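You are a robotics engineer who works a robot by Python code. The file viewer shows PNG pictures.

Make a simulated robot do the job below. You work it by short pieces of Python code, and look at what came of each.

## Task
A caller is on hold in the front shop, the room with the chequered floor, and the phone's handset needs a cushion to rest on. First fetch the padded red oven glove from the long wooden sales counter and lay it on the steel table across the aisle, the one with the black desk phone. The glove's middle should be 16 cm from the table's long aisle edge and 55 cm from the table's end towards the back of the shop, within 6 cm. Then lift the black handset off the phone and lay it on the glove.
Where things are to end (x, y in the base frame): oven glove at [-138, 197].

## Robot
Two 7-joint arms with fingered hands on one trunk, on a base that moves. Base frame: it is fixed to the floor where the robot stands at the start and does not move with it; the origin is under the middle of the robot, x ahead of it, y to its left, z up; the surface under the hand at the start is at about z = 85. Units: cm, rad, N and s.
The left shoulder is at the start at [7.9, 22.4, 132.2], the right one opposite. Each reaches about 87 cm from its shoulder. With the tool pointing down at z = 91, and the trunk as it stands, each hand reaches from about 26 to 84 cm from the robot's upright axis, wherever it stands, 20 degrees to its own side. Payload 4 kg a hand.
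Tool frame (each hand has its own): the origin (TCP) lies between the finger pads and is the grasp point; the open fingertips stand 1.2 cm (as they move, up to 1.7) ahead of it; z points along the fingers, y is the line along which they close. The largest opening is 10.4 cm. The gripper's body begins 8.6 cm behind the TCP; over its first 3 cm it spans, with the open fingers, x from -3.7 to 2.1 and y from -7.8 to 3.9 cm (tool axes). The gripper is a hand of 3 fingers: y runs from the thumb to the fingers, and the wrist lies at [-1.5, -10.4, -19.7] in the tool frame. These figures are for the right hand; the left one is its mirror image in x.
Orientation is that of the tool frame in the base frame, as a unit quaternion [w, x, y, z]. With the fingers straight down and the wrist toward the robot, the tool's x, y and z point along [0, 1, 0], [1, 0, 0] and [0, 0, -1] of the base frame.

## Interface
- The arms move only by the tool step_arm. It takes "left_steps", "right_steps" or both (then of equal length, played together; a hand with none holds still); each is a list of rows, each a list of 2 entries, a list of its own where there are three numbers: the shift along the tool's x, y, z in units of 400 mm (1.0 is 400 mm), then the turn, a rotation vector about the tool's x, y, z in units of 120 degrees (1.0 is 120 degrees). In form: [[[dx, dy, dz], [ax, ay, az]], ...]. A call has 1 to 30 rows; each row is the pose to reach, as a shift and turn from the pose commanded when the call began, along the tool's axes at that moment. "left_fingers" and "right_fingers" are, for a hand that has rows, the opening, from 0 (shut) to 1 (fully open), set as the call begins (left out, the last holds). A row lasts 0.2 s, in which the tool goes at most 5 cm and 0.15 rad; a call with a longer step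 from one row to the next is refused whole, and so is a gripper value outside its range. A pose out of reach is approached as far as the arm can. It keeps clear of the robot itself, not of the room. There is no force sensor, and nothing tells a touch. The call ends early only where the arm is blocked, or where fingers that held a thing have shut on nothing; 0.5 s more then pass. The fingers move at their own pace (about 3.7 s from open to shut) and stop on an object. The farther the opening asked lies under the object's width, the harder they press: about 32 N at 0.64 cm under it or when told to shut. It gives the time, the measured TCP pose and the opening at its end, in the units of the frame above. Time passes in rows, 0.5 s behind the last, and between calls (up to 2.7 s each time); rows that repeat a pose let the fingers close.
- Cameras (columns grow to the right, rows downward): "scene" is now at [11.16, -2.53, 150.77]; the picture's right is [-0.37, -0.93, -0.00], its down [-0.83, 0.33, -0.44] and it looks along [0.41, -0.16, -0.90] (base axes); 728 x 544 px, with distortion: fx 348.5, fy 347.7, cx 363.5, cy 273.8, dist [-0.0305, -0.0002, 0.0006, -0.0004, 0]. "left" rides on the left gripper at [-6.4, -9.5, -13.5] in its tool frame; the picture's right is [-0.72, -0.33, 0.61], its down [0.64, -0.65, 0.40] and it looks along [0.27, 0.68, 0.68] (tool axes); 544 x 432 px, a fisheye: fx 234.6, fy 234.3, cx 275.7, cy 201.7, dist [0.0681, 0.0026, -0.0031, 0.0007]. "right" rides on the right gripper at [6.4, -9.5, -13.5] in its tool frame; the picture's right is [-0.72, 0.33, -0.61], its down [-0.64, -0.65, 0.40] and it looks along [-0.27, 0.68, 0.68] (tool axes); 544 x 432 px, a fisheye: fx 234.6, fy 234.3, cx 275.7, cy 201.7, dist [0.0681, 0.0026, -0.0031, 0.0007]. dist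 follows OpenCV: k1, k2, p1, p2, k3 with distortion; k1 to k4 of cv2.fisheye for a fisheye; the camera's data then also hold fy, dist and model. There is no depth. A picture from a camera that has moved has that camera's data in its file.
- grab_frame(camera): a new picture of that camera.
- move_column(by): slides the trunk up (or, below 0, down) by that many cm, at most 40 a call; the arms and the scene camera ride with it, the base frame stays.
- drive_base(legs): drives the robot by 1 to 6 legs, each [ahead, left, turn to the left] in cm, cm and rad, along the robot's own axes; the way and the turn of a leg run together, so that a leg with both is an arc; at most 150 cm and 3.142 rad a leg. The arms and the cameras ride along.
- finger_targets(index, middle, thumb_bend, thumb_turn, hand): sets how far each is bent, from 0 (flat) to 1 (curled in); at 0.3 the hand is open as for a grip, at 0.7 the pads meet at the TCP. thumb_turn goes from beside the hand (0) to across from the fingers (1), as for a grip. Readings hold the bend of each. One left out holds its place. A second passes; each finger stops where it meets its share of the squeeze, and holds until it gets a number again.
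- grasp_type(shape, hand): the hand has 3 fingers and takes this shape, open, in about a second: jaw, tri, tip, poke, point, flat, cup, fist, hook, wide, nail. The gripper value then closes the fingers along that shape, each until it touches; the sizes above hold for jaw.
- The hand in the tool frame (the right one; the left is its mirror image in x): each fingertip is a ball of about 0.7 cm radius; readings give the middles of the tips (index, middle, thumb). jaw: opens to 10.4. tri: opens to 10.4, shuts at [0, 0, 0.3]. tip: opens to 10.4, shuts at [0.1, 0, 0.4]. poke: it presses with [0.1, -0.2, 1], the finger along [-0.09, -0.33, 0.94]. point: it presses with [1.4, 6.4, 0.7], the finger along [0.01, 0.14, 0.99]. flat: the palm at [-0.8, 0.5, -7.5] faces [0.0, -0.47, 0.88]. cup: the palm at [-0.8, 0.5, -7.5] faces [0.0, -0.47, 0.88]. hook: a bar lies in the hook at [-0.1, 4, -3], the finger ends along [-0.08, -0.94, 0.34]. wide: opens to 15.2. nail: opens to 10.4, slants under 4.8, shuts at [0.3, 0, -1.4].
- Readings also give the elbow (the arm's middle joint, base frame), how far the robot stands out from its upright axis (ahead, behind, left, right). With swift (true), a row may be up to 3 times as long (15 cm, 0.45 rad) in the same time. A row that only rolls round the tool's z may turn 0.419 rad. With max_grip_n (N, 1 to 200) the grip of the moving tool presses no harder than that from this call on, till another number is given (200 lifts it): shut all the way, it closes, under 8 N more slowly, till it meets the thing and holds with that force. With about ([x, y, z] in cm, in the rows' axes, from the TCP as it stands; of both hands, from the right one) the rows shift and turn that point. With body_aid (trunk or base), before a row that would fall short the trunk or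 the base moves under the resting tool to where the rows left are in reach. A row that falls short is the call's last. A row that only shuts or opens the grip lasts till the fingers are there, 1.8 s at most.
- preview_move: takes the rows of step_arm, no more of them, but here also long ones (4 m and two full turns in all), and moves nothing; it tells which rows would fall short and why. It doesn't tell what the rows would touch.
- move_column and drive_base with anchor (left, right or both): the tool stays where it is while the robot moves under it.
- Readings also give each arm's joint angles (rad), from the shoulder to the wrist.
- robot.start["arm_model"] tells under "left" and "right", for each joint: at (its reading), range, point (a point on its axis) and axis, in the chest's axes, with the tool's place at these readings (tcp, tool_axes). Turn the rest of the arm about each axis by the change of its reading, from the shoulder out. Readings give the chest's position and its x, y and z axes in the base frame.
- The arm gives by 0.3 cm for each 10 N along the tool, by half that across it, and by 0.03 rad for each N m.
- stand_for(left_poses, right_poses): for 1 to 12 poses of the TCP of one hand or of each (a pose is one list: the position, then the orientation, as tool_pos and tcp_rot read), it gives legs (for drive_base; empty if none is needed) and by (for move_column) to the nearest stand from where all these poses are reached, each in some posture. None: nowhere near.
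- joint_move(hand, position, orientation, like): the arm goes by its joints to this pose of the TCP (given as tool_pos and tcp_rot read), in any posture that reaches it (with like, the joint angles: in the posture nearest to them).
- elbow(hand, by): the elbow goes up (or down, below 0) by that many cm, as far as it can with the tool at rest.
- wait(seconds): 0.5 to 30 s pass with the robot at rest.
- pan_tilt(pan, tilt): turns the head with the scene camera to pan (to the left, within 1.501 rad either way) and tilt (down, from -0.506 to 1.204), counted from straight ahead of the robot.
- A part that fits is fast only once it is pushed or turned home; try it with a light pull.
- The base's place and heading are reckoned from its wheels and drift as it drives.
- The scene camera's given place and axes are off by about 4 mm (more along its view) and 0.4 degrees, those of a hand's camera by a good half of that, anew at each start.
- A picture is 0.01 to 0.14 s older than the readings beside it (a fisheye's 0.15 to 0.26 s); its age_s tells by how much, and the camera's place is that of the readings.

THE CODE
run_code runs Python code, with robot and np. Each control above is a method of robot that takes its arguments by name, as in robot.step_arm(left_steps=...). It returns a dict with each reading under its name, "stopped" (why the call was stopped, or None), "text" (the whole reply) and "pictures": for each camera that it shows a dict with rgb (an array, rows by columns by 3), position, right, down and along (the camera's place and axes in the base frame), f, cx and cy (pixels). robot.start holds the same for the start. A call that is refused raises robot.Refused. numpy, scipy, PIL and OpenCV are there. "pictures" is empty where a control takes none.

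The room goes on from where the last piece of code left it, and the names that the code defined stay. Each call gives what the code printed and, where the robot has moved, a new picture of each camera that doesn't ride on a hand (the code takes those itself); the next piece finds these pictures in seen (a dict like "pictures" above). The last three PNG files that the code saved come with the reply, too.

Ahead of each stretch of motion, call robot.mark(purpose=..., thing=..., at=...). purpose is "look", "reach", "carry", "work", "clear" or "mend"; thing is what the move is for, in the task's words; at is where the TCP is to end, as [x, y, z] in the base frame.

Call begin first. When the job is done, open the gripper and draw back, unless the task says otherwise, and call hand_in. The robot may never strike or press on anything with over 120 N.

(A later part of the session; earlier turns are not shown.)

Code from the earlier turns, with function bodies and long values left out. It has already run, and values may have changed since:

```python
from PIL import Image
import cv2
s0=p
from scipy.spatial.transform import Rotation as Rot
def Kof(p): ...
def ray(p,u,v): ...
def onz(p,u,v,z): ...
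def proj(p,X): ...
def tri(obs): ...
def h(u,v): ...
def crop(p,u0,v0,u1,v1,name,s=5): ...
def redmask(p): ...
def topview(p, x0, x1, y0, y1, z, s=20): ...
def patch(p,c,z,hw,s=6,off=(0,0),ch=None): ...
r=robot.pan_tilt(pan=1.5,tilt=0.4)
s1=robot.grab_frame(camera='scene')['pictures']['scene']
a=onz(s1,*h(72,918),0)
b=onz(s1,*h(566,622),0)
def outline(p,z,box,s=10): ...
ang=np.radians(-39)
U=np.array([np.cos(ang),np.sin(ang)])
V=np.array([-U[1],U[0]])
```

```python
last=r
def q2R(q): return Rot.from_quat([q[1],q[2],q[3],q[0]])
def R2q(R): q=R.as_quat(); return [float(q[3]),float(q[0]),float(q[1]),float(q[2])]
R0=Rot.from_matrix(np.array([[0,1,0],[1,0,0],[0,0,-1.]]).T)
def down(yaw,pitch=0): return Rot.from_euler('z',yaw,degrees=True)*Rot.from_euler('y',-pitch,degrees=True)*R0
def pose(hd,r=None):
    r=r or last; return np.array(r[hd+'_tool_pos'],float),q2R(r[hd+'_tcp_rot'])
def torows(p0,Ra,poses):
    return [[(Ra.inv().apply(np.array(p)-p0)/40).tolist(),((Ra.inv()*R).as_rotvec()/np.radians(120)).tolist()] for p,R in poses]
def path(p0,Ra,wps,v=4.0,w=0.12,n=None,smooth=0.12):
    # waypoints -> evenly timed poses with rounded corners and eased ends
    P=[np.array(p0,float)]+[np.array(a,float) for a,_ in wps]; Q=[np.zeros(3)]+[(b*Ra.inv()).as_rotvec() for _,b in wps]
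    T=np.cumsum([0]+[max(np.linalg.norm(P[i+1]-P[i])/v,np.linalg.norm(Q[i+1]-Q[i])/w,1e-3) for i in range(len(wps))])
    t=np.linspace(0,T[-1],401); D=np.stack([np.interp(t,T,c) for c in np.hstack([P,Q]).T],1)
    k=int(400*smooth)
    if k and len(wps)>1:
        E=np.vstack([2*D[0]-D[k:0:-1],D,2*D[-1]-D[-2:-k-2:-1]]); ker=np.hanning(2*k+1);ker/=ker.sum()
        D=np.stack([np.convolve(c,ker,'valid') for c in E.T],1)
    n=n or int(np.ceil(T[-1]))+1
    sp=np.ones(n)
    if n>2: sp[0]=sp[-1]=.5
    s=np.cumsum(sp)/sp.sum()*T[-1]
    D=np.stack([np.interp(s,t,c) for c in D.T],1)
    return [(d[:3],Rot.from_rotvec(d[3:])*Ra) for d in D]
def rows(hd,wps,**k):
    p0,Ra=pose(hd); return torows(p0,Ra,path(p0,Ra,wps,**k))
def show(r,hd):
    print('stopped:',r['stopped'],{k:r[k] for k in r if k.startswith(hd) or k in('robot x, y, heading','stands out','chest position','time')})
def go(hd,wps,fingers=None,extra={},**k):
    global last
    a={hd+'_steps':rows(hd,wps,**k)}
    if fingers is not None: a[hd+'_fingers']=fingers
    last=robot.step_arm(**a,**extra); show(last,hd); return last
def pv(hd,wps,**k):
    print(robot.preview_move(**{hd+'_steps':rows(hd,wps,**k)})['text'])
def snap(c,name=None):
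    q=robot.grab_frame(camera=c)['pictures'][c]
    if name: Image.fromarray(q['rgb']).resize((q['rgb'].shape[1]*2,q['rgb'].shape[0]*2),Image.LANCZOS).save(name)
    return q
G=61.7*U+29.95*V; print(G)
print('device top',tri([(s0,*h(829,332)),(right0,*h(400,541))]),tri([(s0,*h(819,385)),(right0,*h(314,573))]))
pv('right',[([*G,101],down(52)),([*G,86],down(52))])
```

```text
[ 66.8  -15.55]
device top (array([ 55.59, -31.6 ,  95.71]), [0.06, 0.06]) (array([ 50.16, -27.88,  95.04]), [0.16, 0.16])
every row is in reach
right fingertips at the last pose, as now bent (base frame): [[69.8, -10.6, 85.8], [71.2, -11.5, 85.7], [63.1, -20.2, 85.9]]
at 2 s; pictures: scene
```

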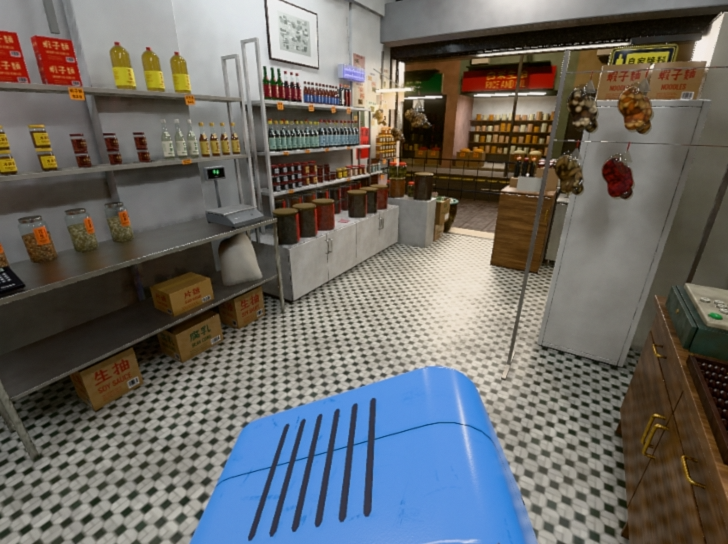

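```python
robot.mark(purpose='reach',thing='red oven glove',at=[float(G[0]),float(G[1]),86.0])
last=robot.pan_tilt(pan=-0.15,tilt=0.75)
last=robot.grasp_type(shape='wide',hand='right'); show(last,'right')
go('right',[([*G,101],down(52)),([*G,92],down(52))])
r1=snap('right','r1.png'); l1=snap('left','l1.png'); s2=snap('scene','s2.png')
```

```text
stopped: None {'time': 5.2, 'right_tool_pos': [53.07, -30.62, 115.11], 'right_tcp_rot': [-0.002, 0.707, 0.707, -0.001], 'right_width': 14.91, 'right_shape': 'wide', 'right_bend': [0.14, 0.18, 0.0, 1.0], 'right_fingertips': [[0.65, 8.27, -1.29], [-1.16, 8.05, -1.09], [0.14, -8.3, -1.59]], 'right_joint angles': [0.414, 0.867, 0.03, 2.143, 0.806, -1.745, 0.517], 'right_elbow': [21.46, -45.89, 114.67], 'robot x, y, heading': [0.16, 0.22, -0.001], 'stands out': [62.5, 33.4, 29.6, 54.1], 'chest position': [0.36, -0.11, 131.96]}
stopped: None {'time': 8.5, 'right_tool_pos': [66.62, -15.47, 92.05], 'right_tcp_rot': [0.002, 0.326, 0.945, 0.0], 'right_width': 15.13, 'right_shape': 'wide', 'right_bend': [0.14, 0.16, 0.0, 1.0], 'right_fingertips': [[0.62, 8.33, -1.39], [-1.12, 8.29, -1.29], [0.01, -8.32, -1.53]], 'right_joint angles': [0.672, 0.48, -0.412, 1.176, 1.045, -1.11, -0.637], 'right_elbow': [30.26, -33.43, 111.65], "right joints allow a turn about the tool's z of": [2.618, -0.698], 'robot x, y, heading': [0.16, 0.22, -0.001], 'stands out': [74.1, 33.4, 29.6, 41.3], 'chest position': [0.4, -0.24, 131.89]}
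at 9 s; pictures: scene, r1.png, l1.png, s2.png
```

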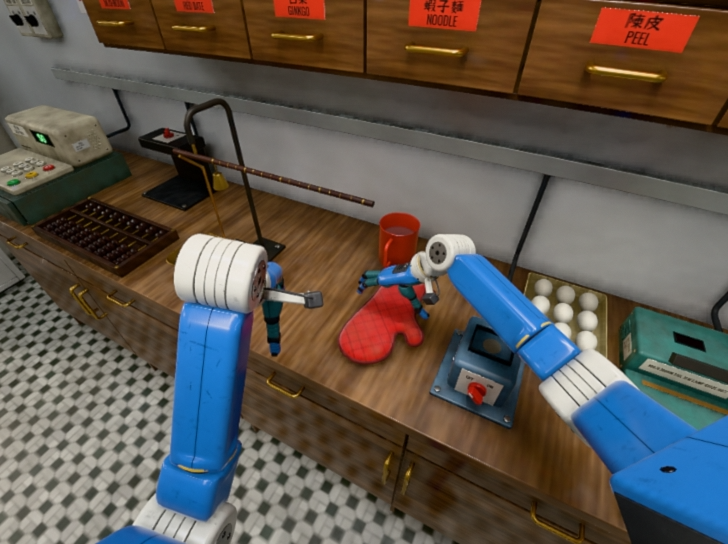

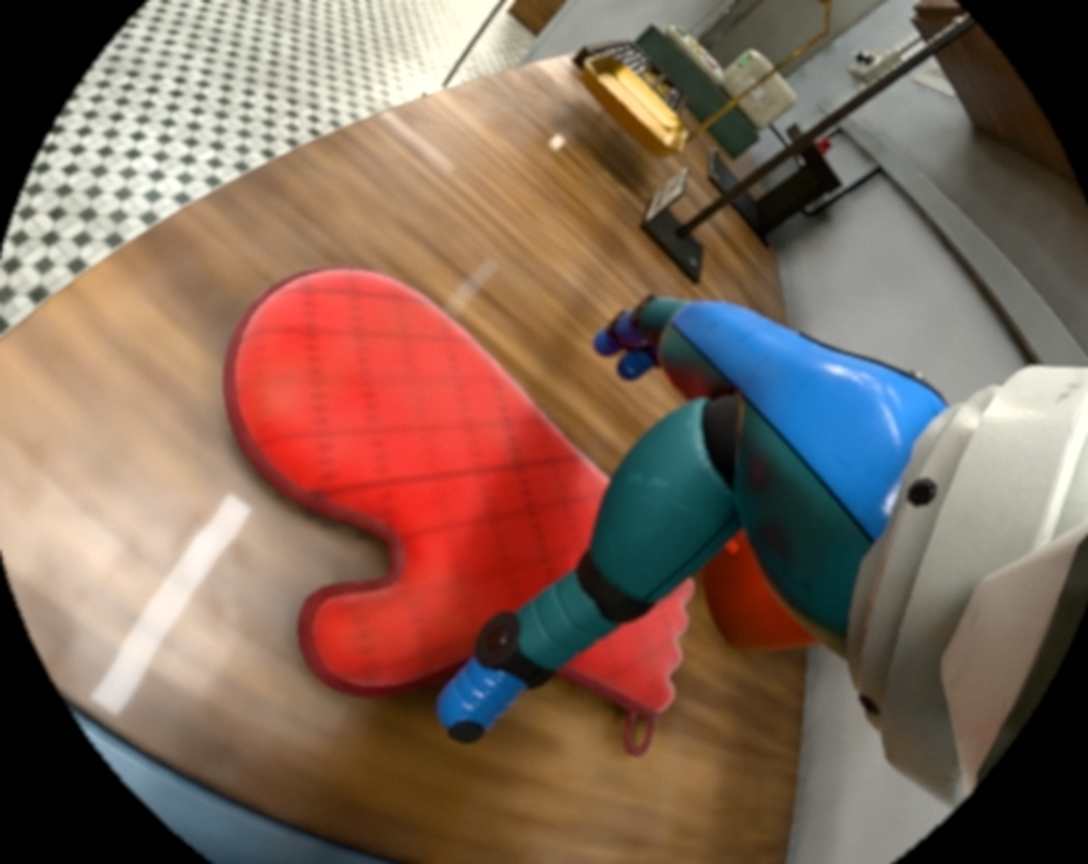

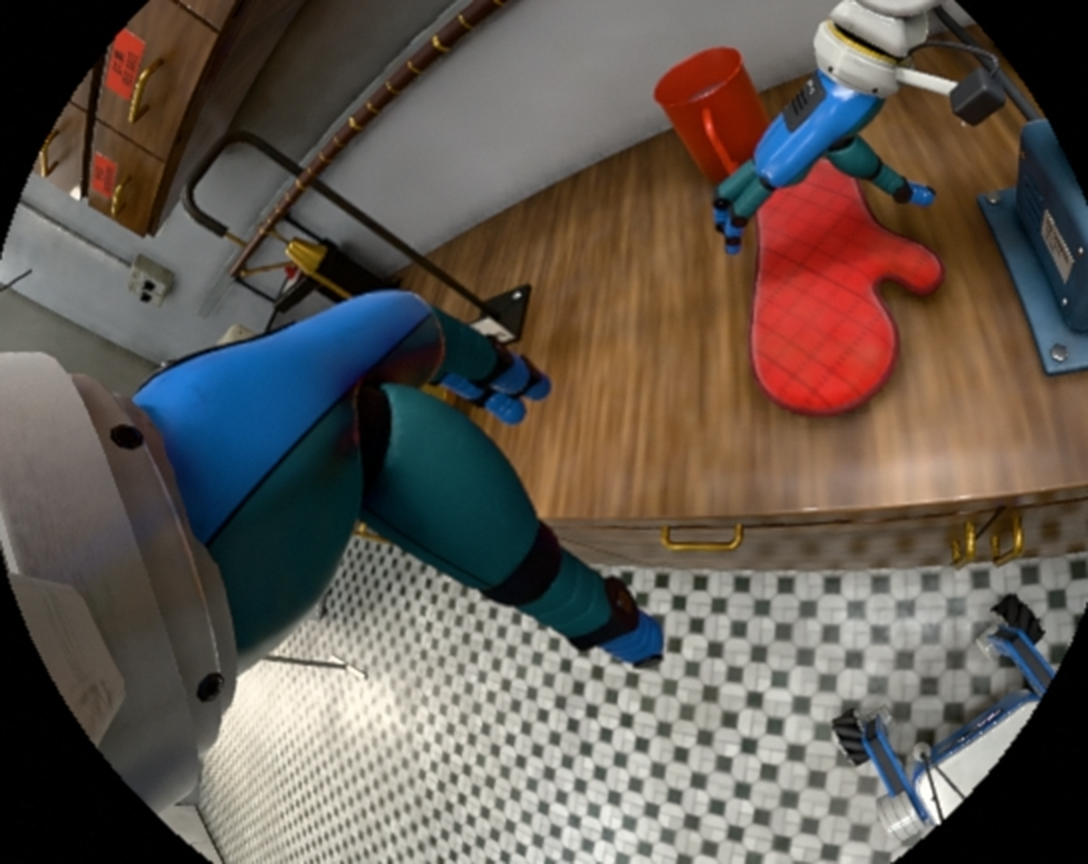

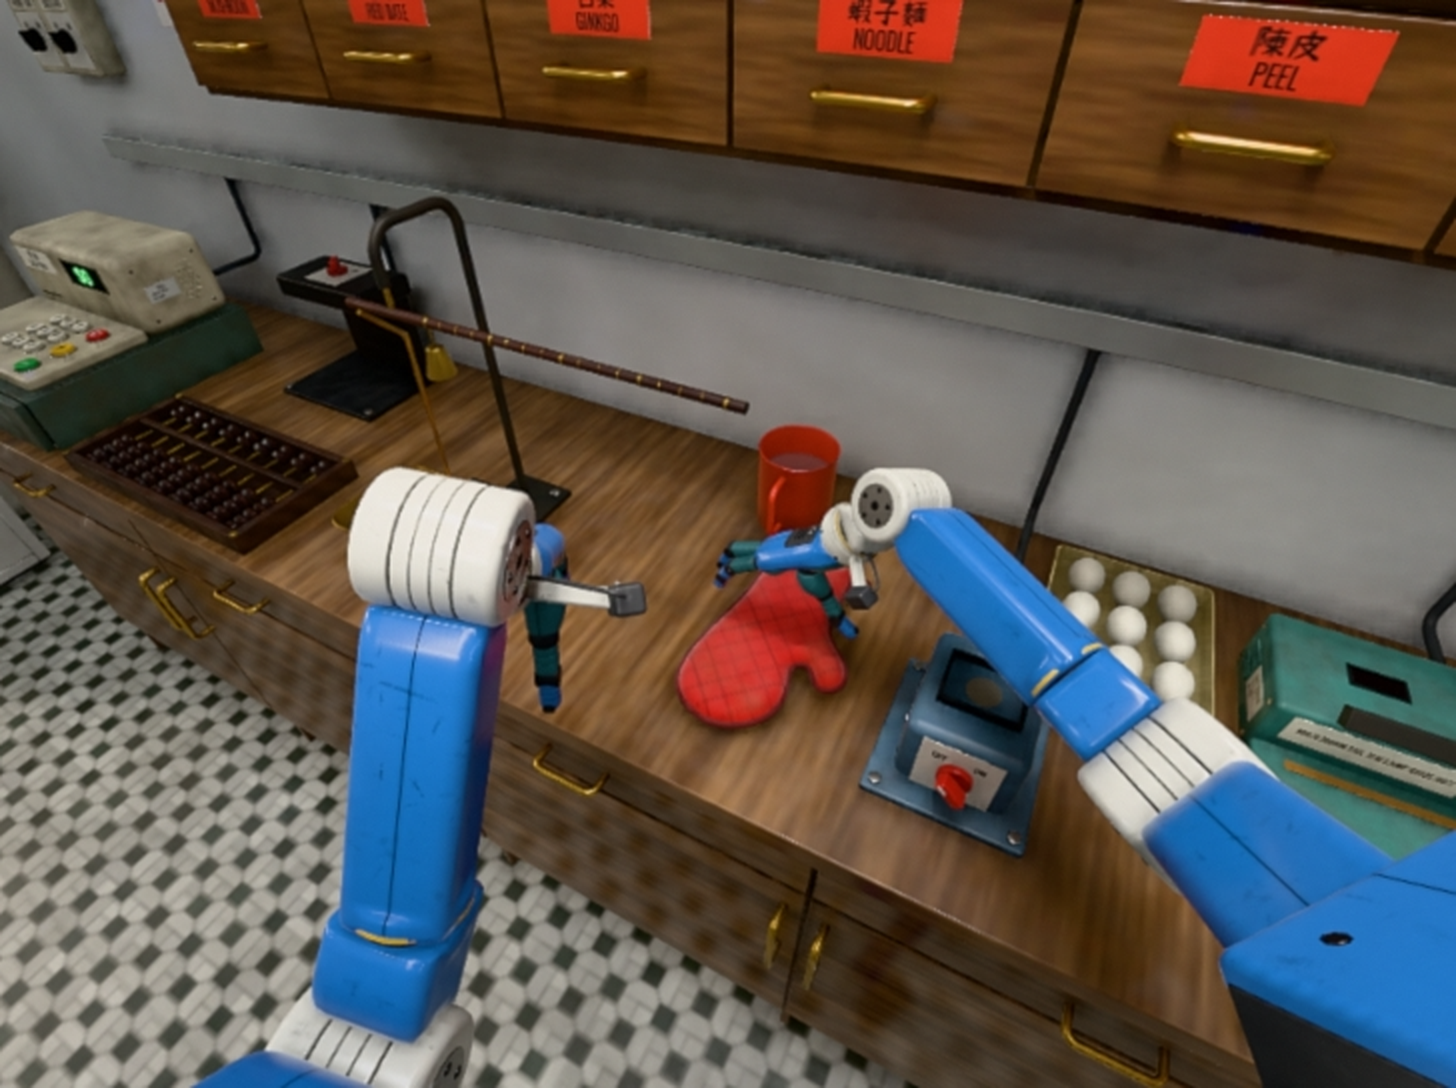

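```python
l1b=snap('left'); r1b=snap('right'); s2b=snap('scene')
Image.fromarray(np.hstack([topview(p,45,92,-37,-2,86.2,15) for p in(s2b,l1b,r1b)])).save('t.png')
for p in (s2,s2b,l1,l1b,r1,r1b):
    P,c=outline(p,86,(48,83,-34,2))
    u=P@U;v=P@V; print(u.min().round(2),v.min().round(2),v.max().round(2), 'thumb u',u[v<v.min()+.3].mean().round(2))
    print([(int(t),round(float(v[abs(u-t)<.15].min()),1),round(float(v[abs(u-t)<.15].max()),1)) for t in np.arange(50,70,2) if (abs(u-t)<.15).any()])
for n,c,hw in [('woodL',(68,0),4),('woodN',(50,-8),2.5),('woodN2',(58,2),3),('woodR',(65,-29),2)]:
    zs=np.arange(83,88,.1);o=[]
    for a,b in((right0,r1),(left0,r1),(s0,r1)):
        sc=[(patch(a,c,z,hw)*patch(b,c,z,hw)).sum() for z in zs]; o.append((round(float(zs[np.argmax(sc)]),1),round(float(max(sc)),2)))
    print(n,o)
print('rod end',tri([(s0,*h(558,77)),(s2,*h(746,408))]), 'jug handle',tri([(left0,*h(733,172)),(right0,*h(423,280))]),tri([(left0,*h(708,113)),(right0,*h(468,241))]))
```

```text
47.35 20.23 38.97 thumb u 60.47
[(50, 26.8, 37.5), (52, 25.6, 38.5), (54, 25.3, 38.8), (56, 25.7, 38.9), (58, 21.3, 38.8), (60, 20.3, 38.4), (62, 20.5, 38.6), (64, 21.9, 38.4), (66, 24.0, 38.1), (68, 25.8, 37.9)]
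47.35 20.19 38.97 thumb u 60.42
[(50, 26.8, 37.5), (52, 25.6, 38.5), (54, 25.3, 38.8), (56, 25.6, 38.9), (58, 21.3, 38.8), (60, 20.2, 38.6), (62, 20.5, 38.6), (64, 22.0, 38.4), (66, 24.0, 38.1), (68, 25.8, 37.9)]
47.3 20.32 39.24 thumb u 60.63
[(50, 26.9, 37.7), (52, 25.8, 38.8), (54, 25.5, 39.2), (56, 25.8, 39.2), (58, 21.5, 39.1), (60, 20.3, 39.0), (62, 20.6, 38.8), (64, 21.9, 38.6), (66, 24.3, 38.4), (68, 25.4, 38.2)]
47.33 20.3 39.21 thumb u 60.7
[(50, 26.9, 37.7), (52, 25.8, 38.8), (54, 25.5, 39.1), (56, 25.8, 39.2), (58, 21.5, 39.1), (60, 20.3, 39.0), (62, 20.5, 38.8), (64, 21.9, 38.6), (66, 24.1, 38.4), (68, 25.4, 38.2)]
47.34 20.9 39.37 thumb u 60.16
[(50, 27.4, 37.9), (52, 26.3, 39.0), (54, 26.0, 39.2), (56, 26.3, 39.3), (58, 22.1, 39.2), (60, 20.9, 39.0), (62, 21.4, 38.8), (64, 23.3, 38.7), (66, 27.8, 38.3), (68, 31.3, 37.9)]
47.36 20.91 39.39 thumb u 60.22
[(50, 27.4, 37.9), (52, 26.3, 39.0), (54, 26.0, 39.3), (56, 26.2, 39.3), (58, 22.1, 39.2), (60, 20.9, 39.0), (62, 21.4, 38.9), (64, 23.4, 38.7), (66, 27.8, 38.3), (68, 31.3, 37.9)]
woodL [(86.4, 0.7), (85.3, 0.71), (86.5, 0.66)]
woodN [(86.6, 0.22), (85.8, 0.07), (87.3, 0.24)]
woodN2 [(85.9, 0.74), (85.1, 0.31), (86.0, 0.06)]
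woodR [(83.3, 0.49), (87.9, 0.27), (86.2, 0.29)]
rod end (array([ 68.74, -11.31, 118.88]), [0.03, 0.03]) jug handle (array([ 85.43, -18.25,  88.41]), [0.2, 0.2]) (array([ 86.77, -19.53,  96.08]), [0.04, 0.04])
at 9 s; pictures: t.png
```

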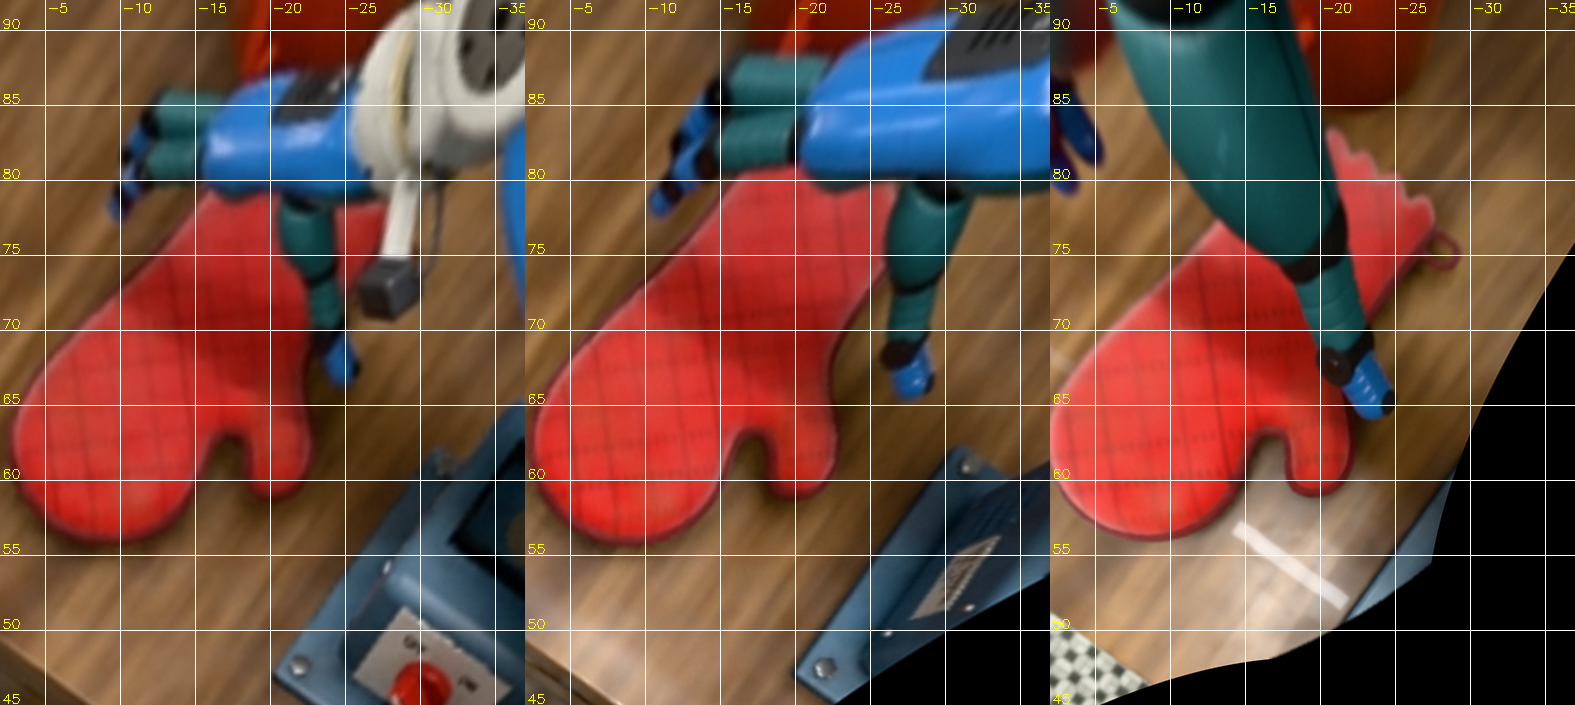

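```python
N=np.array([np.cos(np.radians(-35.5)),np.sin(np.radians(-35.5))])
ed={'s0':(s0,[(400,476),(730,550),(1040,621)]),'l':(left0,[(650,516),(880,504),(1050,489)]),'r0':(right0,[(79,200),(95,560),(165,760)]),'r1':(r1,[(10,330),(200,200),(400,104)]),'s2':(s2,[(520,716),(815,858),(1100,986)])}
for z in (84,85,86):
    print(z,{k:[round(float(onz(p,*h(*q),z)[:2]@N),1) for q in qs] for k,(p,qs) in ed.items()})
for n,c,hw in [('mitt',(62.5,-8.5),3),('mid',(68,-13),2.5)]:
    zs=np.arange(85,90,.1);o=[]
    for a,b in((s2,l1),(s2,r1),(l1,r1)):
        sc=[(patch(a,c,z,hw)*patch(b,c,z,hw)).sum() for z in zs]; o.append((round(float(zs[np.argmax(sc)]),1),round(float(max(sc)),2)))
    print(n,o)
crop(r1,100,120,360,390,'c1.png',4)
G=69.0*U+32.15*V; print(G)
pv('right',[([*G,90],down(50.5)),([*G,86],down(50.5))])
p,R=pose('right'); print(proj(r1,p+R.apply(last['right_fingertips']))*2)
```

```text
84 {'s0': [42.3, 42.1, 41.7], 'l': [42.1, 42.1, 41.8], 'r0': [42.5, 41.8, 41.8], 'r1': [41.3, 41.5, 41.4], 's2': [41.6, 41.8, 42.4]}
85 {'s0': [41.9, 41.6, 41.3], 'l': [41.8, 41.9, 41.6], 'r0': [42.7, 42.0, 42.0], 'r1': [42.0, 42.2, 42.1], 's2': [41.2, 41.4, 42.0]}
86 {'s0': [41.4, 41.1, 40.8], 'l': [41.6, 41.6, 41.4], 'r0': [42.8, 42.1, 42.1], 'r1': [42.7, 42.9, 42.8], 's2': [40.7, 40.9, 41.6]}
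mitt [(87.0, 0.85), (88.2, 0.59), (87.9, 0.86)]
mid [(86.6, 0.96), (88.6, 0.85), (88.1, 0.9)]
[ 73.86 -18.44]
right hand would fall short: row 4, 5 (row 4: the arm is stretched; short by 1.1 cm and 0.0 rad; the last pose is in reach with the trunk moved by -5.0 cm; with body_aid the robot looks for a place from which the rows are in reach)
right fingertips at the last pose, as now bent (base frame): [[78.7, -11.7, 87.5], [80.1, -12.7, 87.4], [68.7, -24.9, 87.6]]
[[604.69 337.64]
 [627.96 363.61]
 [459.29 716.46]]
at 9 s; pictures: scene, c1.png
```

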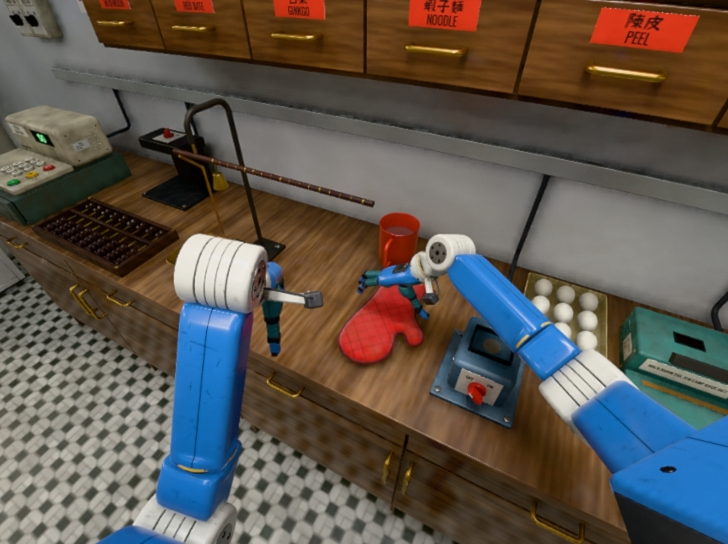

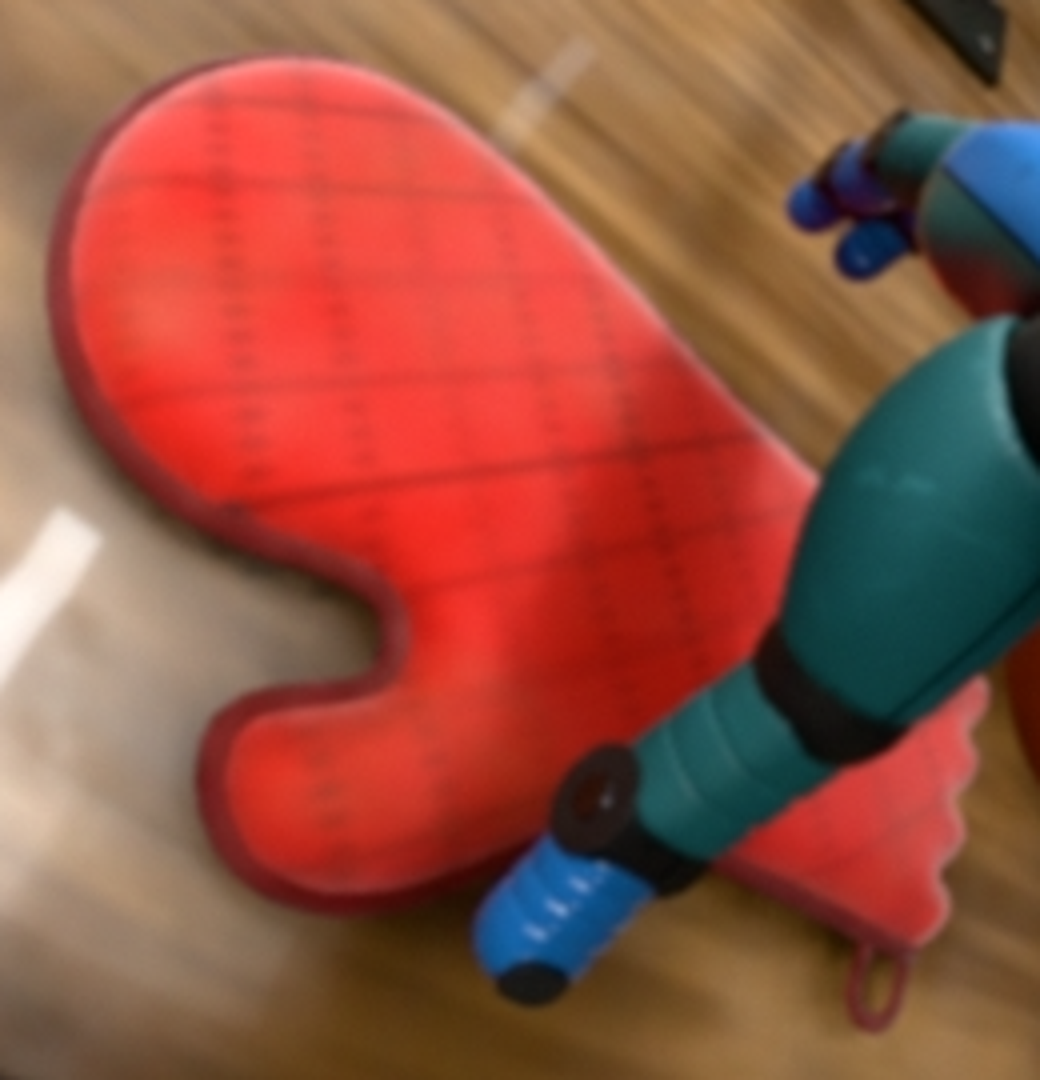

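```python
robot.mark(purpose='reach',thing='red oven glove',at=[float(G[0]),float(G[1]),85.7])
last=robot.move_column(by=-8,anchor='right'); show(last,'right')
lq=snap('left'); P,c=outline(lq,86,(48,83,-34,2)); u=P@U;v=P@V; print(u.min(),v.min(),v.max())
pv('right',[([*G,90],down(50.5)),([*G,85.7],down(50.5))],v=2.5)
if abs(u.min()-47.3)<.7 and abs(v.max()-39.2)<.7:
    go('right',[([*G,90],down(50.5)),([*G,85.7],down(50.5))],v=2.5)
r2=snap('right','r1.png'); l2=snap('left'); s3=snap('scene')
crop(l2,330,40,510,220,'c1.png',5); crop(s3,320,220,500,380,'c2.png',5)
```

```text
stopped: None {'time': 10.5, 'right_tool_pos': [66.58, -15.55, 92.04], 'right_tcp_rot': [0.001, 0.326, 0.945, 0.0], 'right_width': 15.13, 'right_shape': 'wide', 'right_bend': [0.14, 0.16, 0.0, 1.0], 'right_fingertips': [[0.62, 8.33, -1.39], [-1.12, 8.29, -1.29], [0.01, -8.32, -1.53]], 'right_joint angles': [0.726, 0.541, -0.37, 1.326, 1.054, -1.264, -0.513], 'right_elbow': [31.15, -35.17, 105.82], 'robot x, y, heading': [0.16, 0.22, -0.001], 'stands out': [74.1, 33.4, 29.6, 42.9], 'chest position': [0.26, 0.03, 123.84]}
47.347622794167826 20.303004444290057 39.274668272635914
every row is in reach
right fingertips at the last pose, as now bent (base frame): [[78.7, -11.6, 87.1], [80.0, -12.7, 87.0], [68.6, -24.8, 87.2]]
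stopped: None {'time': 12.1, 'right_tool_pos': [74.01, -18.31, 85.71], 'right_tcp_rot': [0.0, 0.336, 0.942, 0.0], 'right_width': 15.13, 'right_shape': 'wide', 'right_bend': [0.14, 0.16, 0.0, 1.0], 'right_fingertips': [[0.62, 8.33, -1.39], [-1.12, 8.29, -1.29], [0.01, -8.32, -1.53]], 'right_joint angles': [0.958, 0.394, -0.346, 0.625, 1.133, -1.072, -0.922], 'right_elbow': [36.65, -28.85, 110.21], "right joints allow a turn about the tool's z of": [2.094, 0.0], 'robot x, y, heading': [0.16, 0.22, -0.001], 'stands out': [81.6, 33.4, 29.6, 36.0], 'chest position': [0.3, 0.04, 123.84]}
at 12 s; pictures: scene, r1.png, c1.png, c2.png
```

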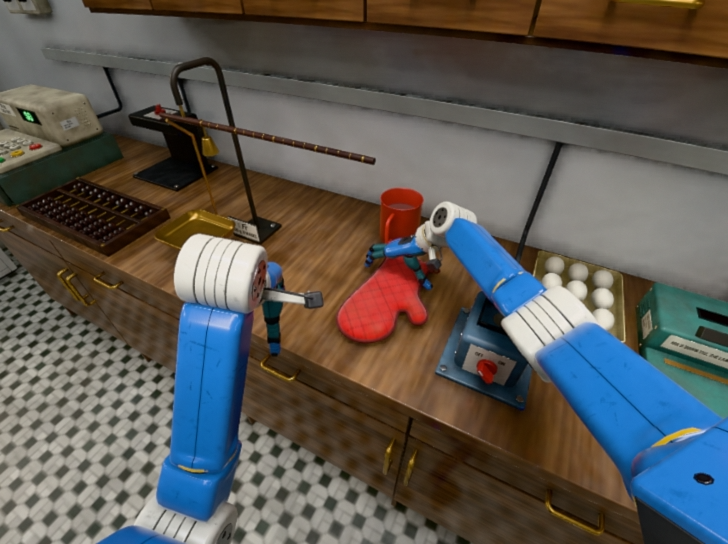

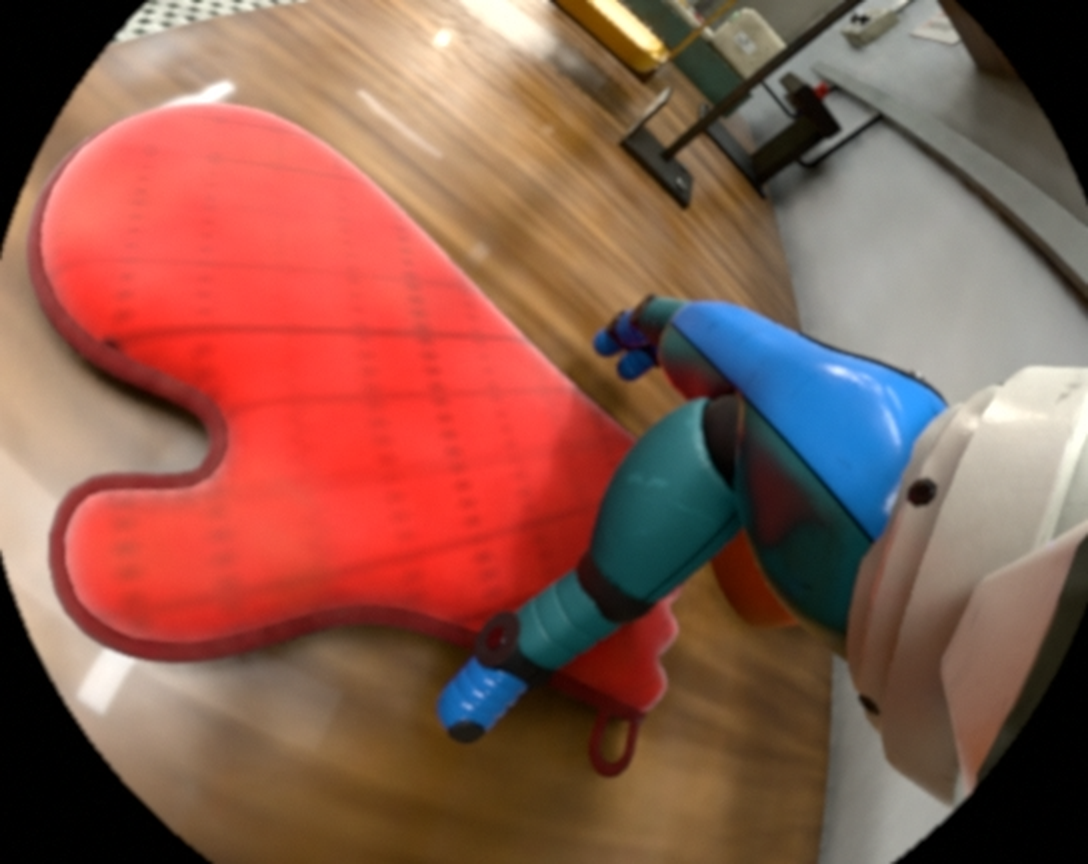

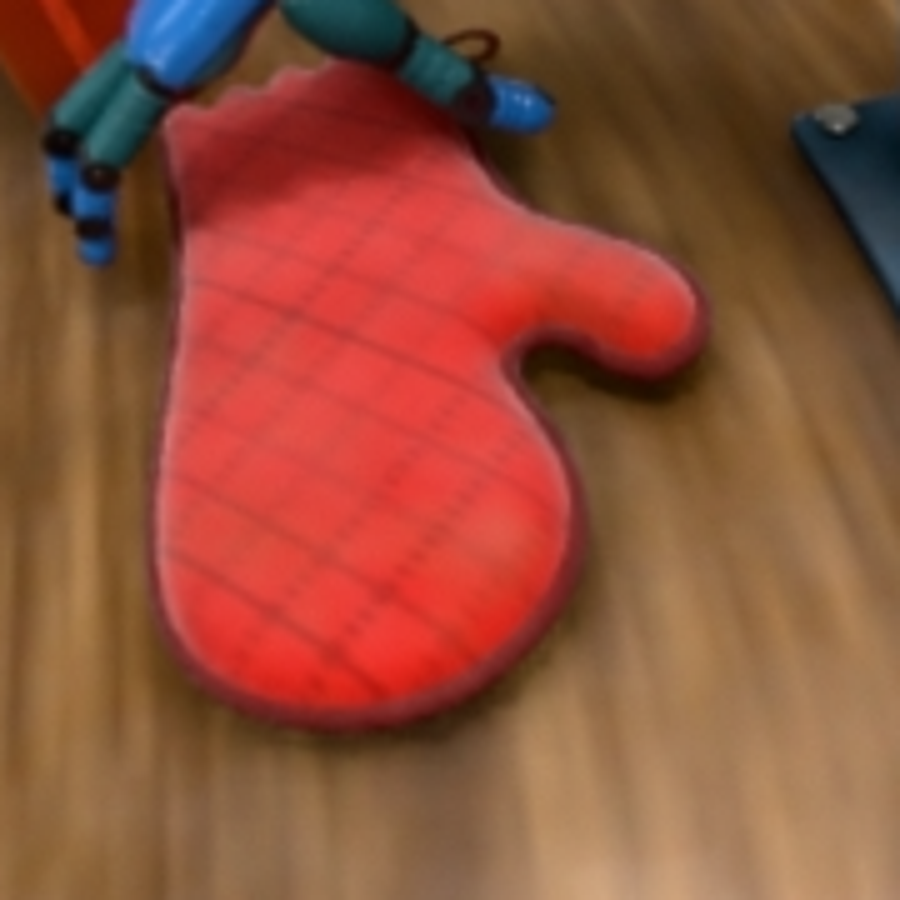

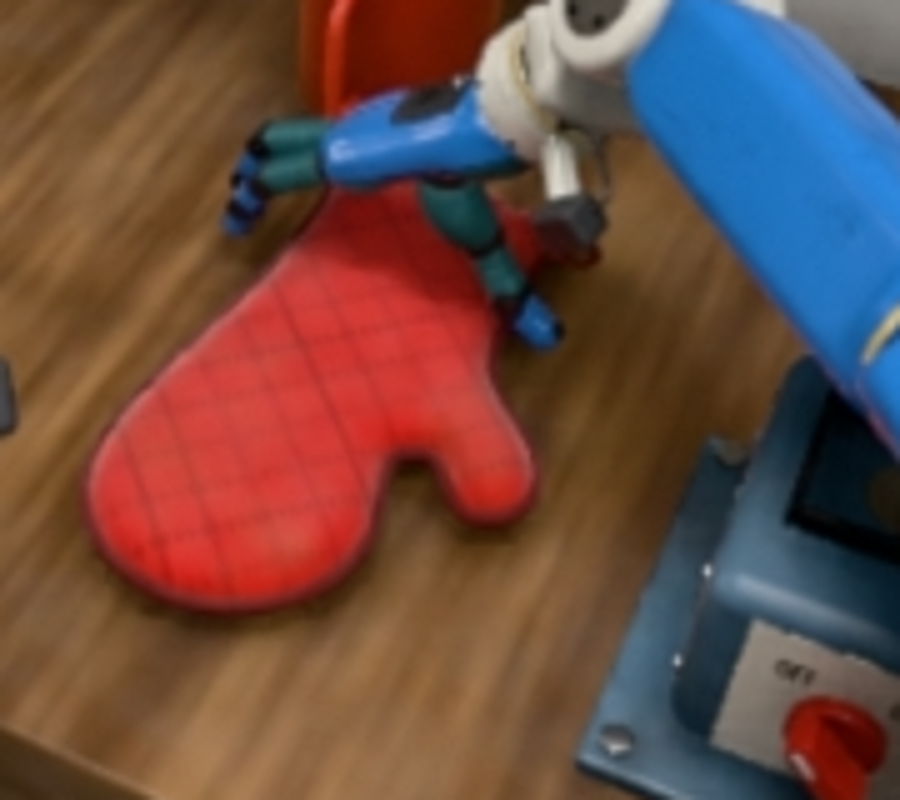

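```python
def c_(u,v,u0,v0,s): return (u0+(u+.5)/s-.5,v0+(v+.5)/s-.5)
p,R=pose('right')
for n,a,b,c in [('tip',(533,108),(543,332),(462,716)),('ip',(470,95),(512,308),(512,655)),('mp',(408,50),(486,258),(615,585)),('loop',(474,47),None,(612,748))]:
    o=[(l2,*c_(*a,330,40,5)),(r2,*h(*c))]+([(s3,*c_(*b,320,220,5))] if b else [])
    X,e=tri(o); print(n,X,R.inv().apply(X-p),e)
Image.fromarray(np.vstack([np.hstack([topview(q,53,87,-32,0,z,15) for q in(l2,r1,r2)]) for z in (86.2,87.6)])).save('t.png')
```

```text
tip [ 68.08 -24.52  88.48] [ 0.66 -8.56 -2.77] [0.31, 0.15, 0.39]
ip [ 69.22 -23.19  89.43] [ 0.62 -6.81 -3.72] [0.54, 0.08, 0.61]
mp [ 70.18 -21.96  91.97] [ 0.65 -5.25 -6.26] [0.42, 0.25, 0.67]
loop [ 72.97 -27.    88.17] [-4.69 -7.38 -2.46] [0.13, 0.13]
at 12 s; pictures: t.png
```

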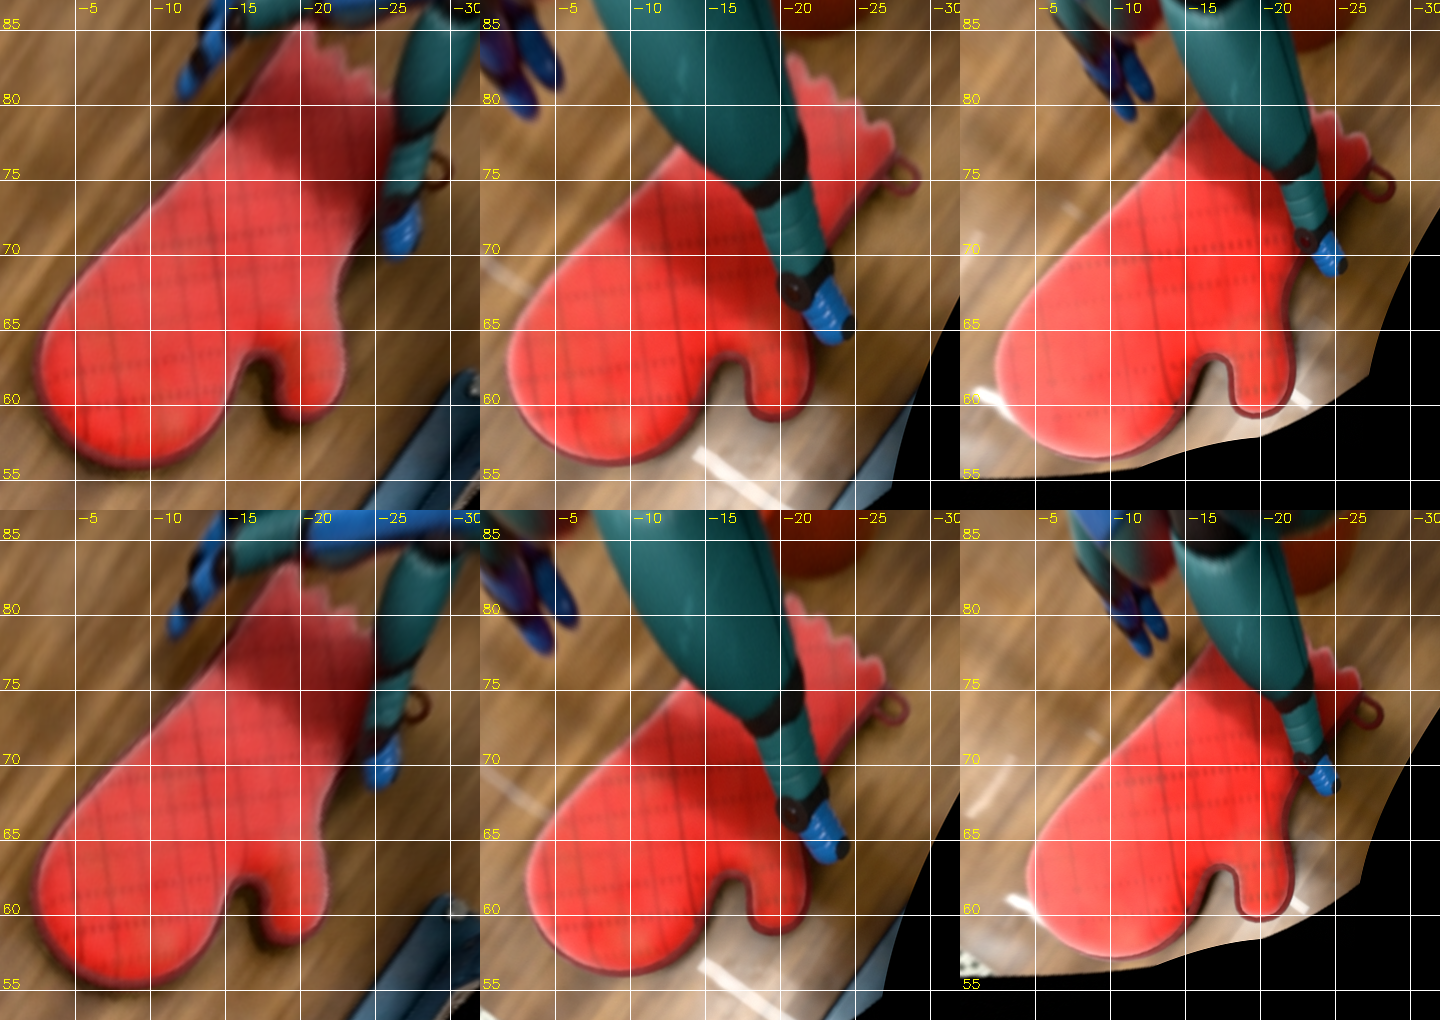

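```python
Z=[[0,0,0],[0,0,0]]
last=robot.step_arm(right_steps=[Z],right_fingers=0.66,max_grip_n=20); show(last,'right')
r3=snap('right','r1.png'); l3=snap('left'); s3=snap('scene')
crop(l3,330,40,510,220,'c1.png',5); crop(s3,320,220,500,380,'c2.png',5)
```

```text
stopped: None {'time': 13.7, 'right_tool_pos': [74.03, -18.3, 86.0], 'right_tcp_rot': [0.003, 0.337, 0.942, 0.003], 'right_width': 10.93, 'right_shape': 'wide', 'right_bend': [0.32, 0.31, 0.18, 0.97], 'right_fingertips': [[0.6, 5.83, 0.12], [-1.1, 5.76, 0.31], [-0.03, -6.54, -0.1]], 'right_joint angles': [0.953, 0.4, -0.344, 0.637, 1.134, -1.072, -0.92], 'right_elbow': [36.3, -29.21, 109.92], "right joints allow a turn about the tool's z of": [2.094, 0.0], 'robot x, y, heading': [0.16, 0.22, -0.001], 'stands out': [80.4, 33.4, 29.6, 36.2], 'chest position': [0.26, -0.06, 124.01]}
at 14 s; pictures: scene, r1.png, c1.png, c2.png
```

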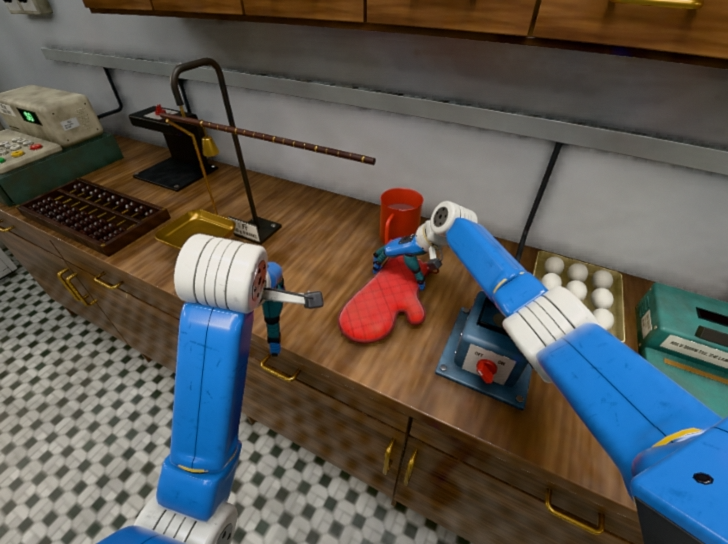

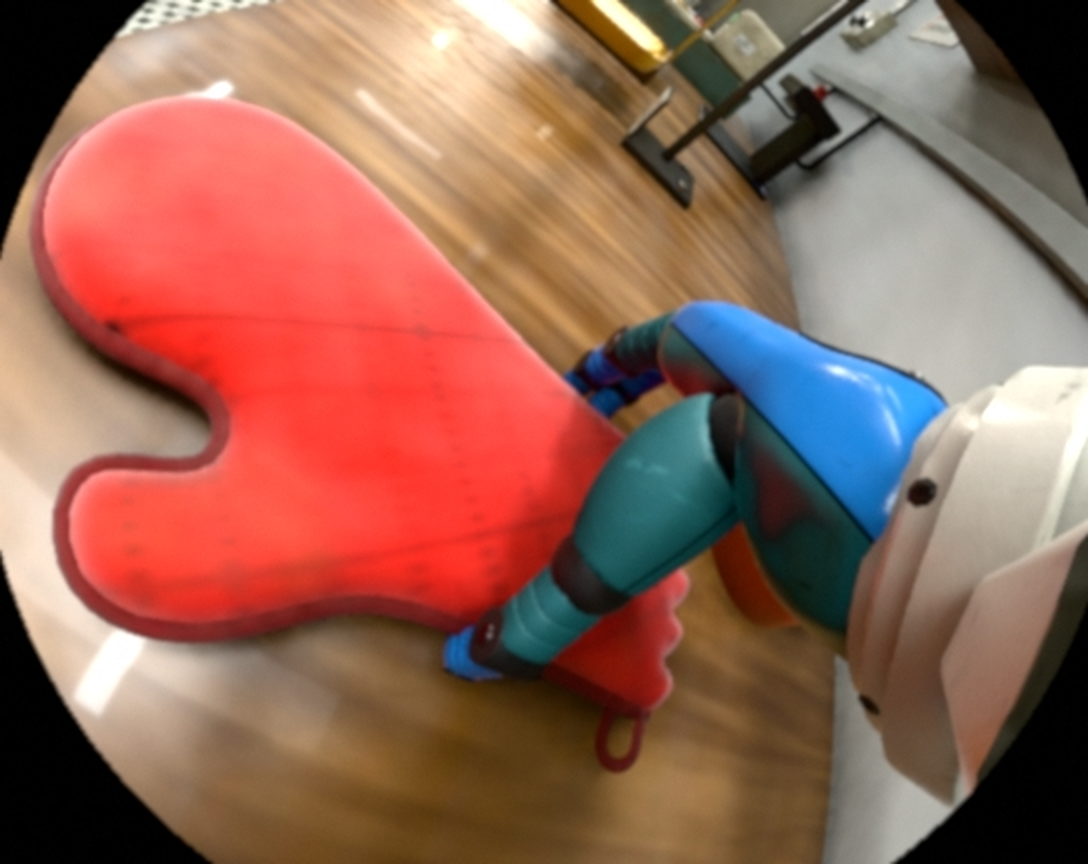

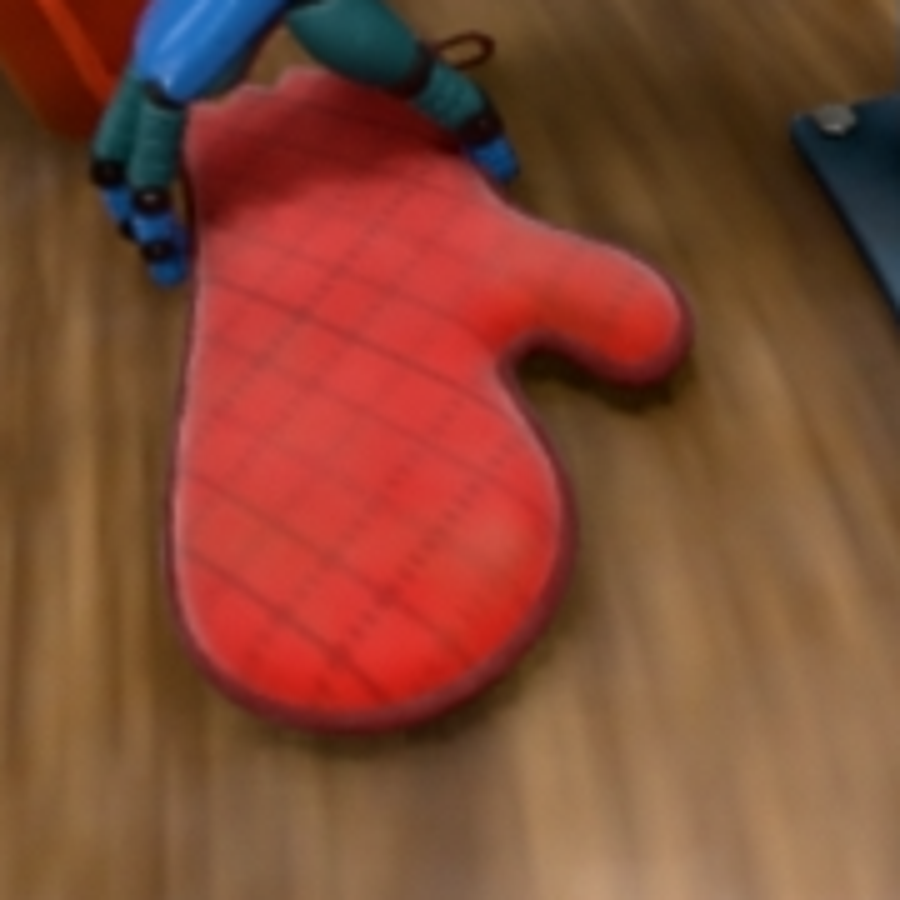

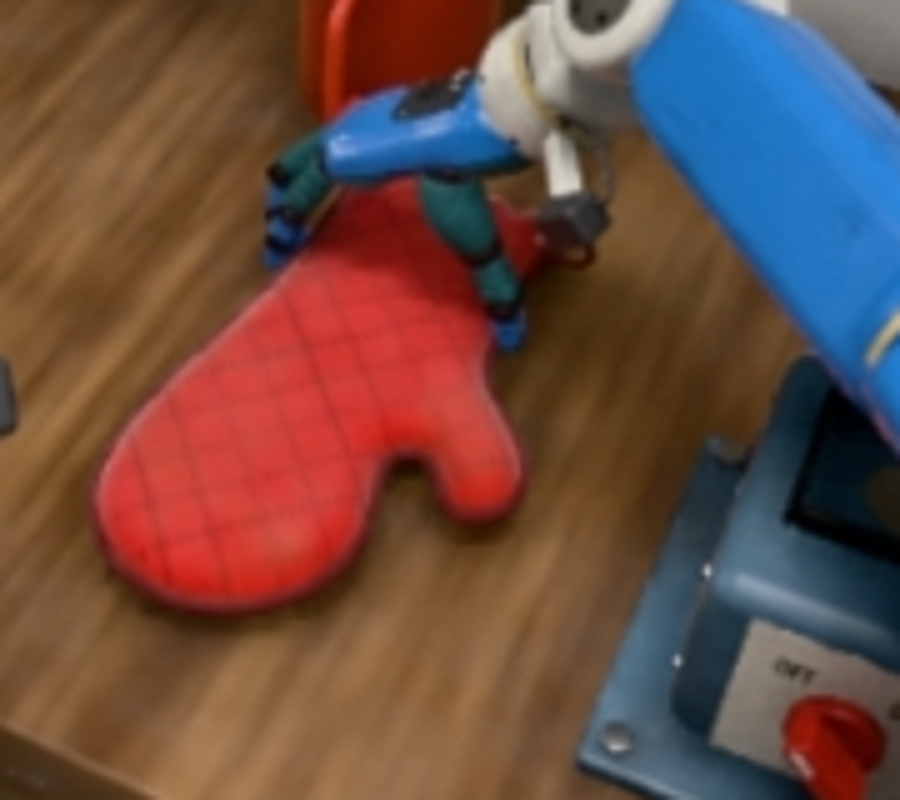

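```python
robot.mark(purpose='carry',thing='red oven glove',at=[-138,197,89])
last=robot.step_arm(right_steps=[[[0,0,-d/40],[0,0,0]] for d in(.3,.45,.7,1.4,2.6,4.2,6)],right_fingers=0.5,max_grip_n=20); show(last,'right')
r4=snap('right','r1.png'); l4=snap('left'); s4=snap('scene')
crop(l4,330,10,530,220,'c1.png',5); crop(s4,320,200,500,360,'c2.png',5)
```

```text
stopped: None {'time': 15.6, 'right_tool_pos': [73.95, -18.41, 91.73], 'right_tcp_rot': [0.001, 0.337, 0.941, 0.0], 'right_width': 8.09, 'right_shape': 'wide', 'right_bend': [0.44, 0.45, 0.33, 0.99], 'right_fingertips': [[0.6, 4.12, 0.39], [-1.07, 3.85, 0.4], [-0.08, -5.36, 0.3]], 'right_joint angles': [0.953, 0.463, -0.344, 0.82, 1.107, -1.185, -0.775], 'right_elbow': [35.93, -31.17, 110.72], "right joints allow a turn about the tool's z of": [2.094, -0.175], 'robot x, y, heading': [0.16, 0.22, -0.001], 'stands out': [80.0, 33.4, 29.6, 38.3], 'chest position': [0.36, -0.04, 123.81]}
at 16 s; pictures: scene, r1.png, c1.png, c2.png
```

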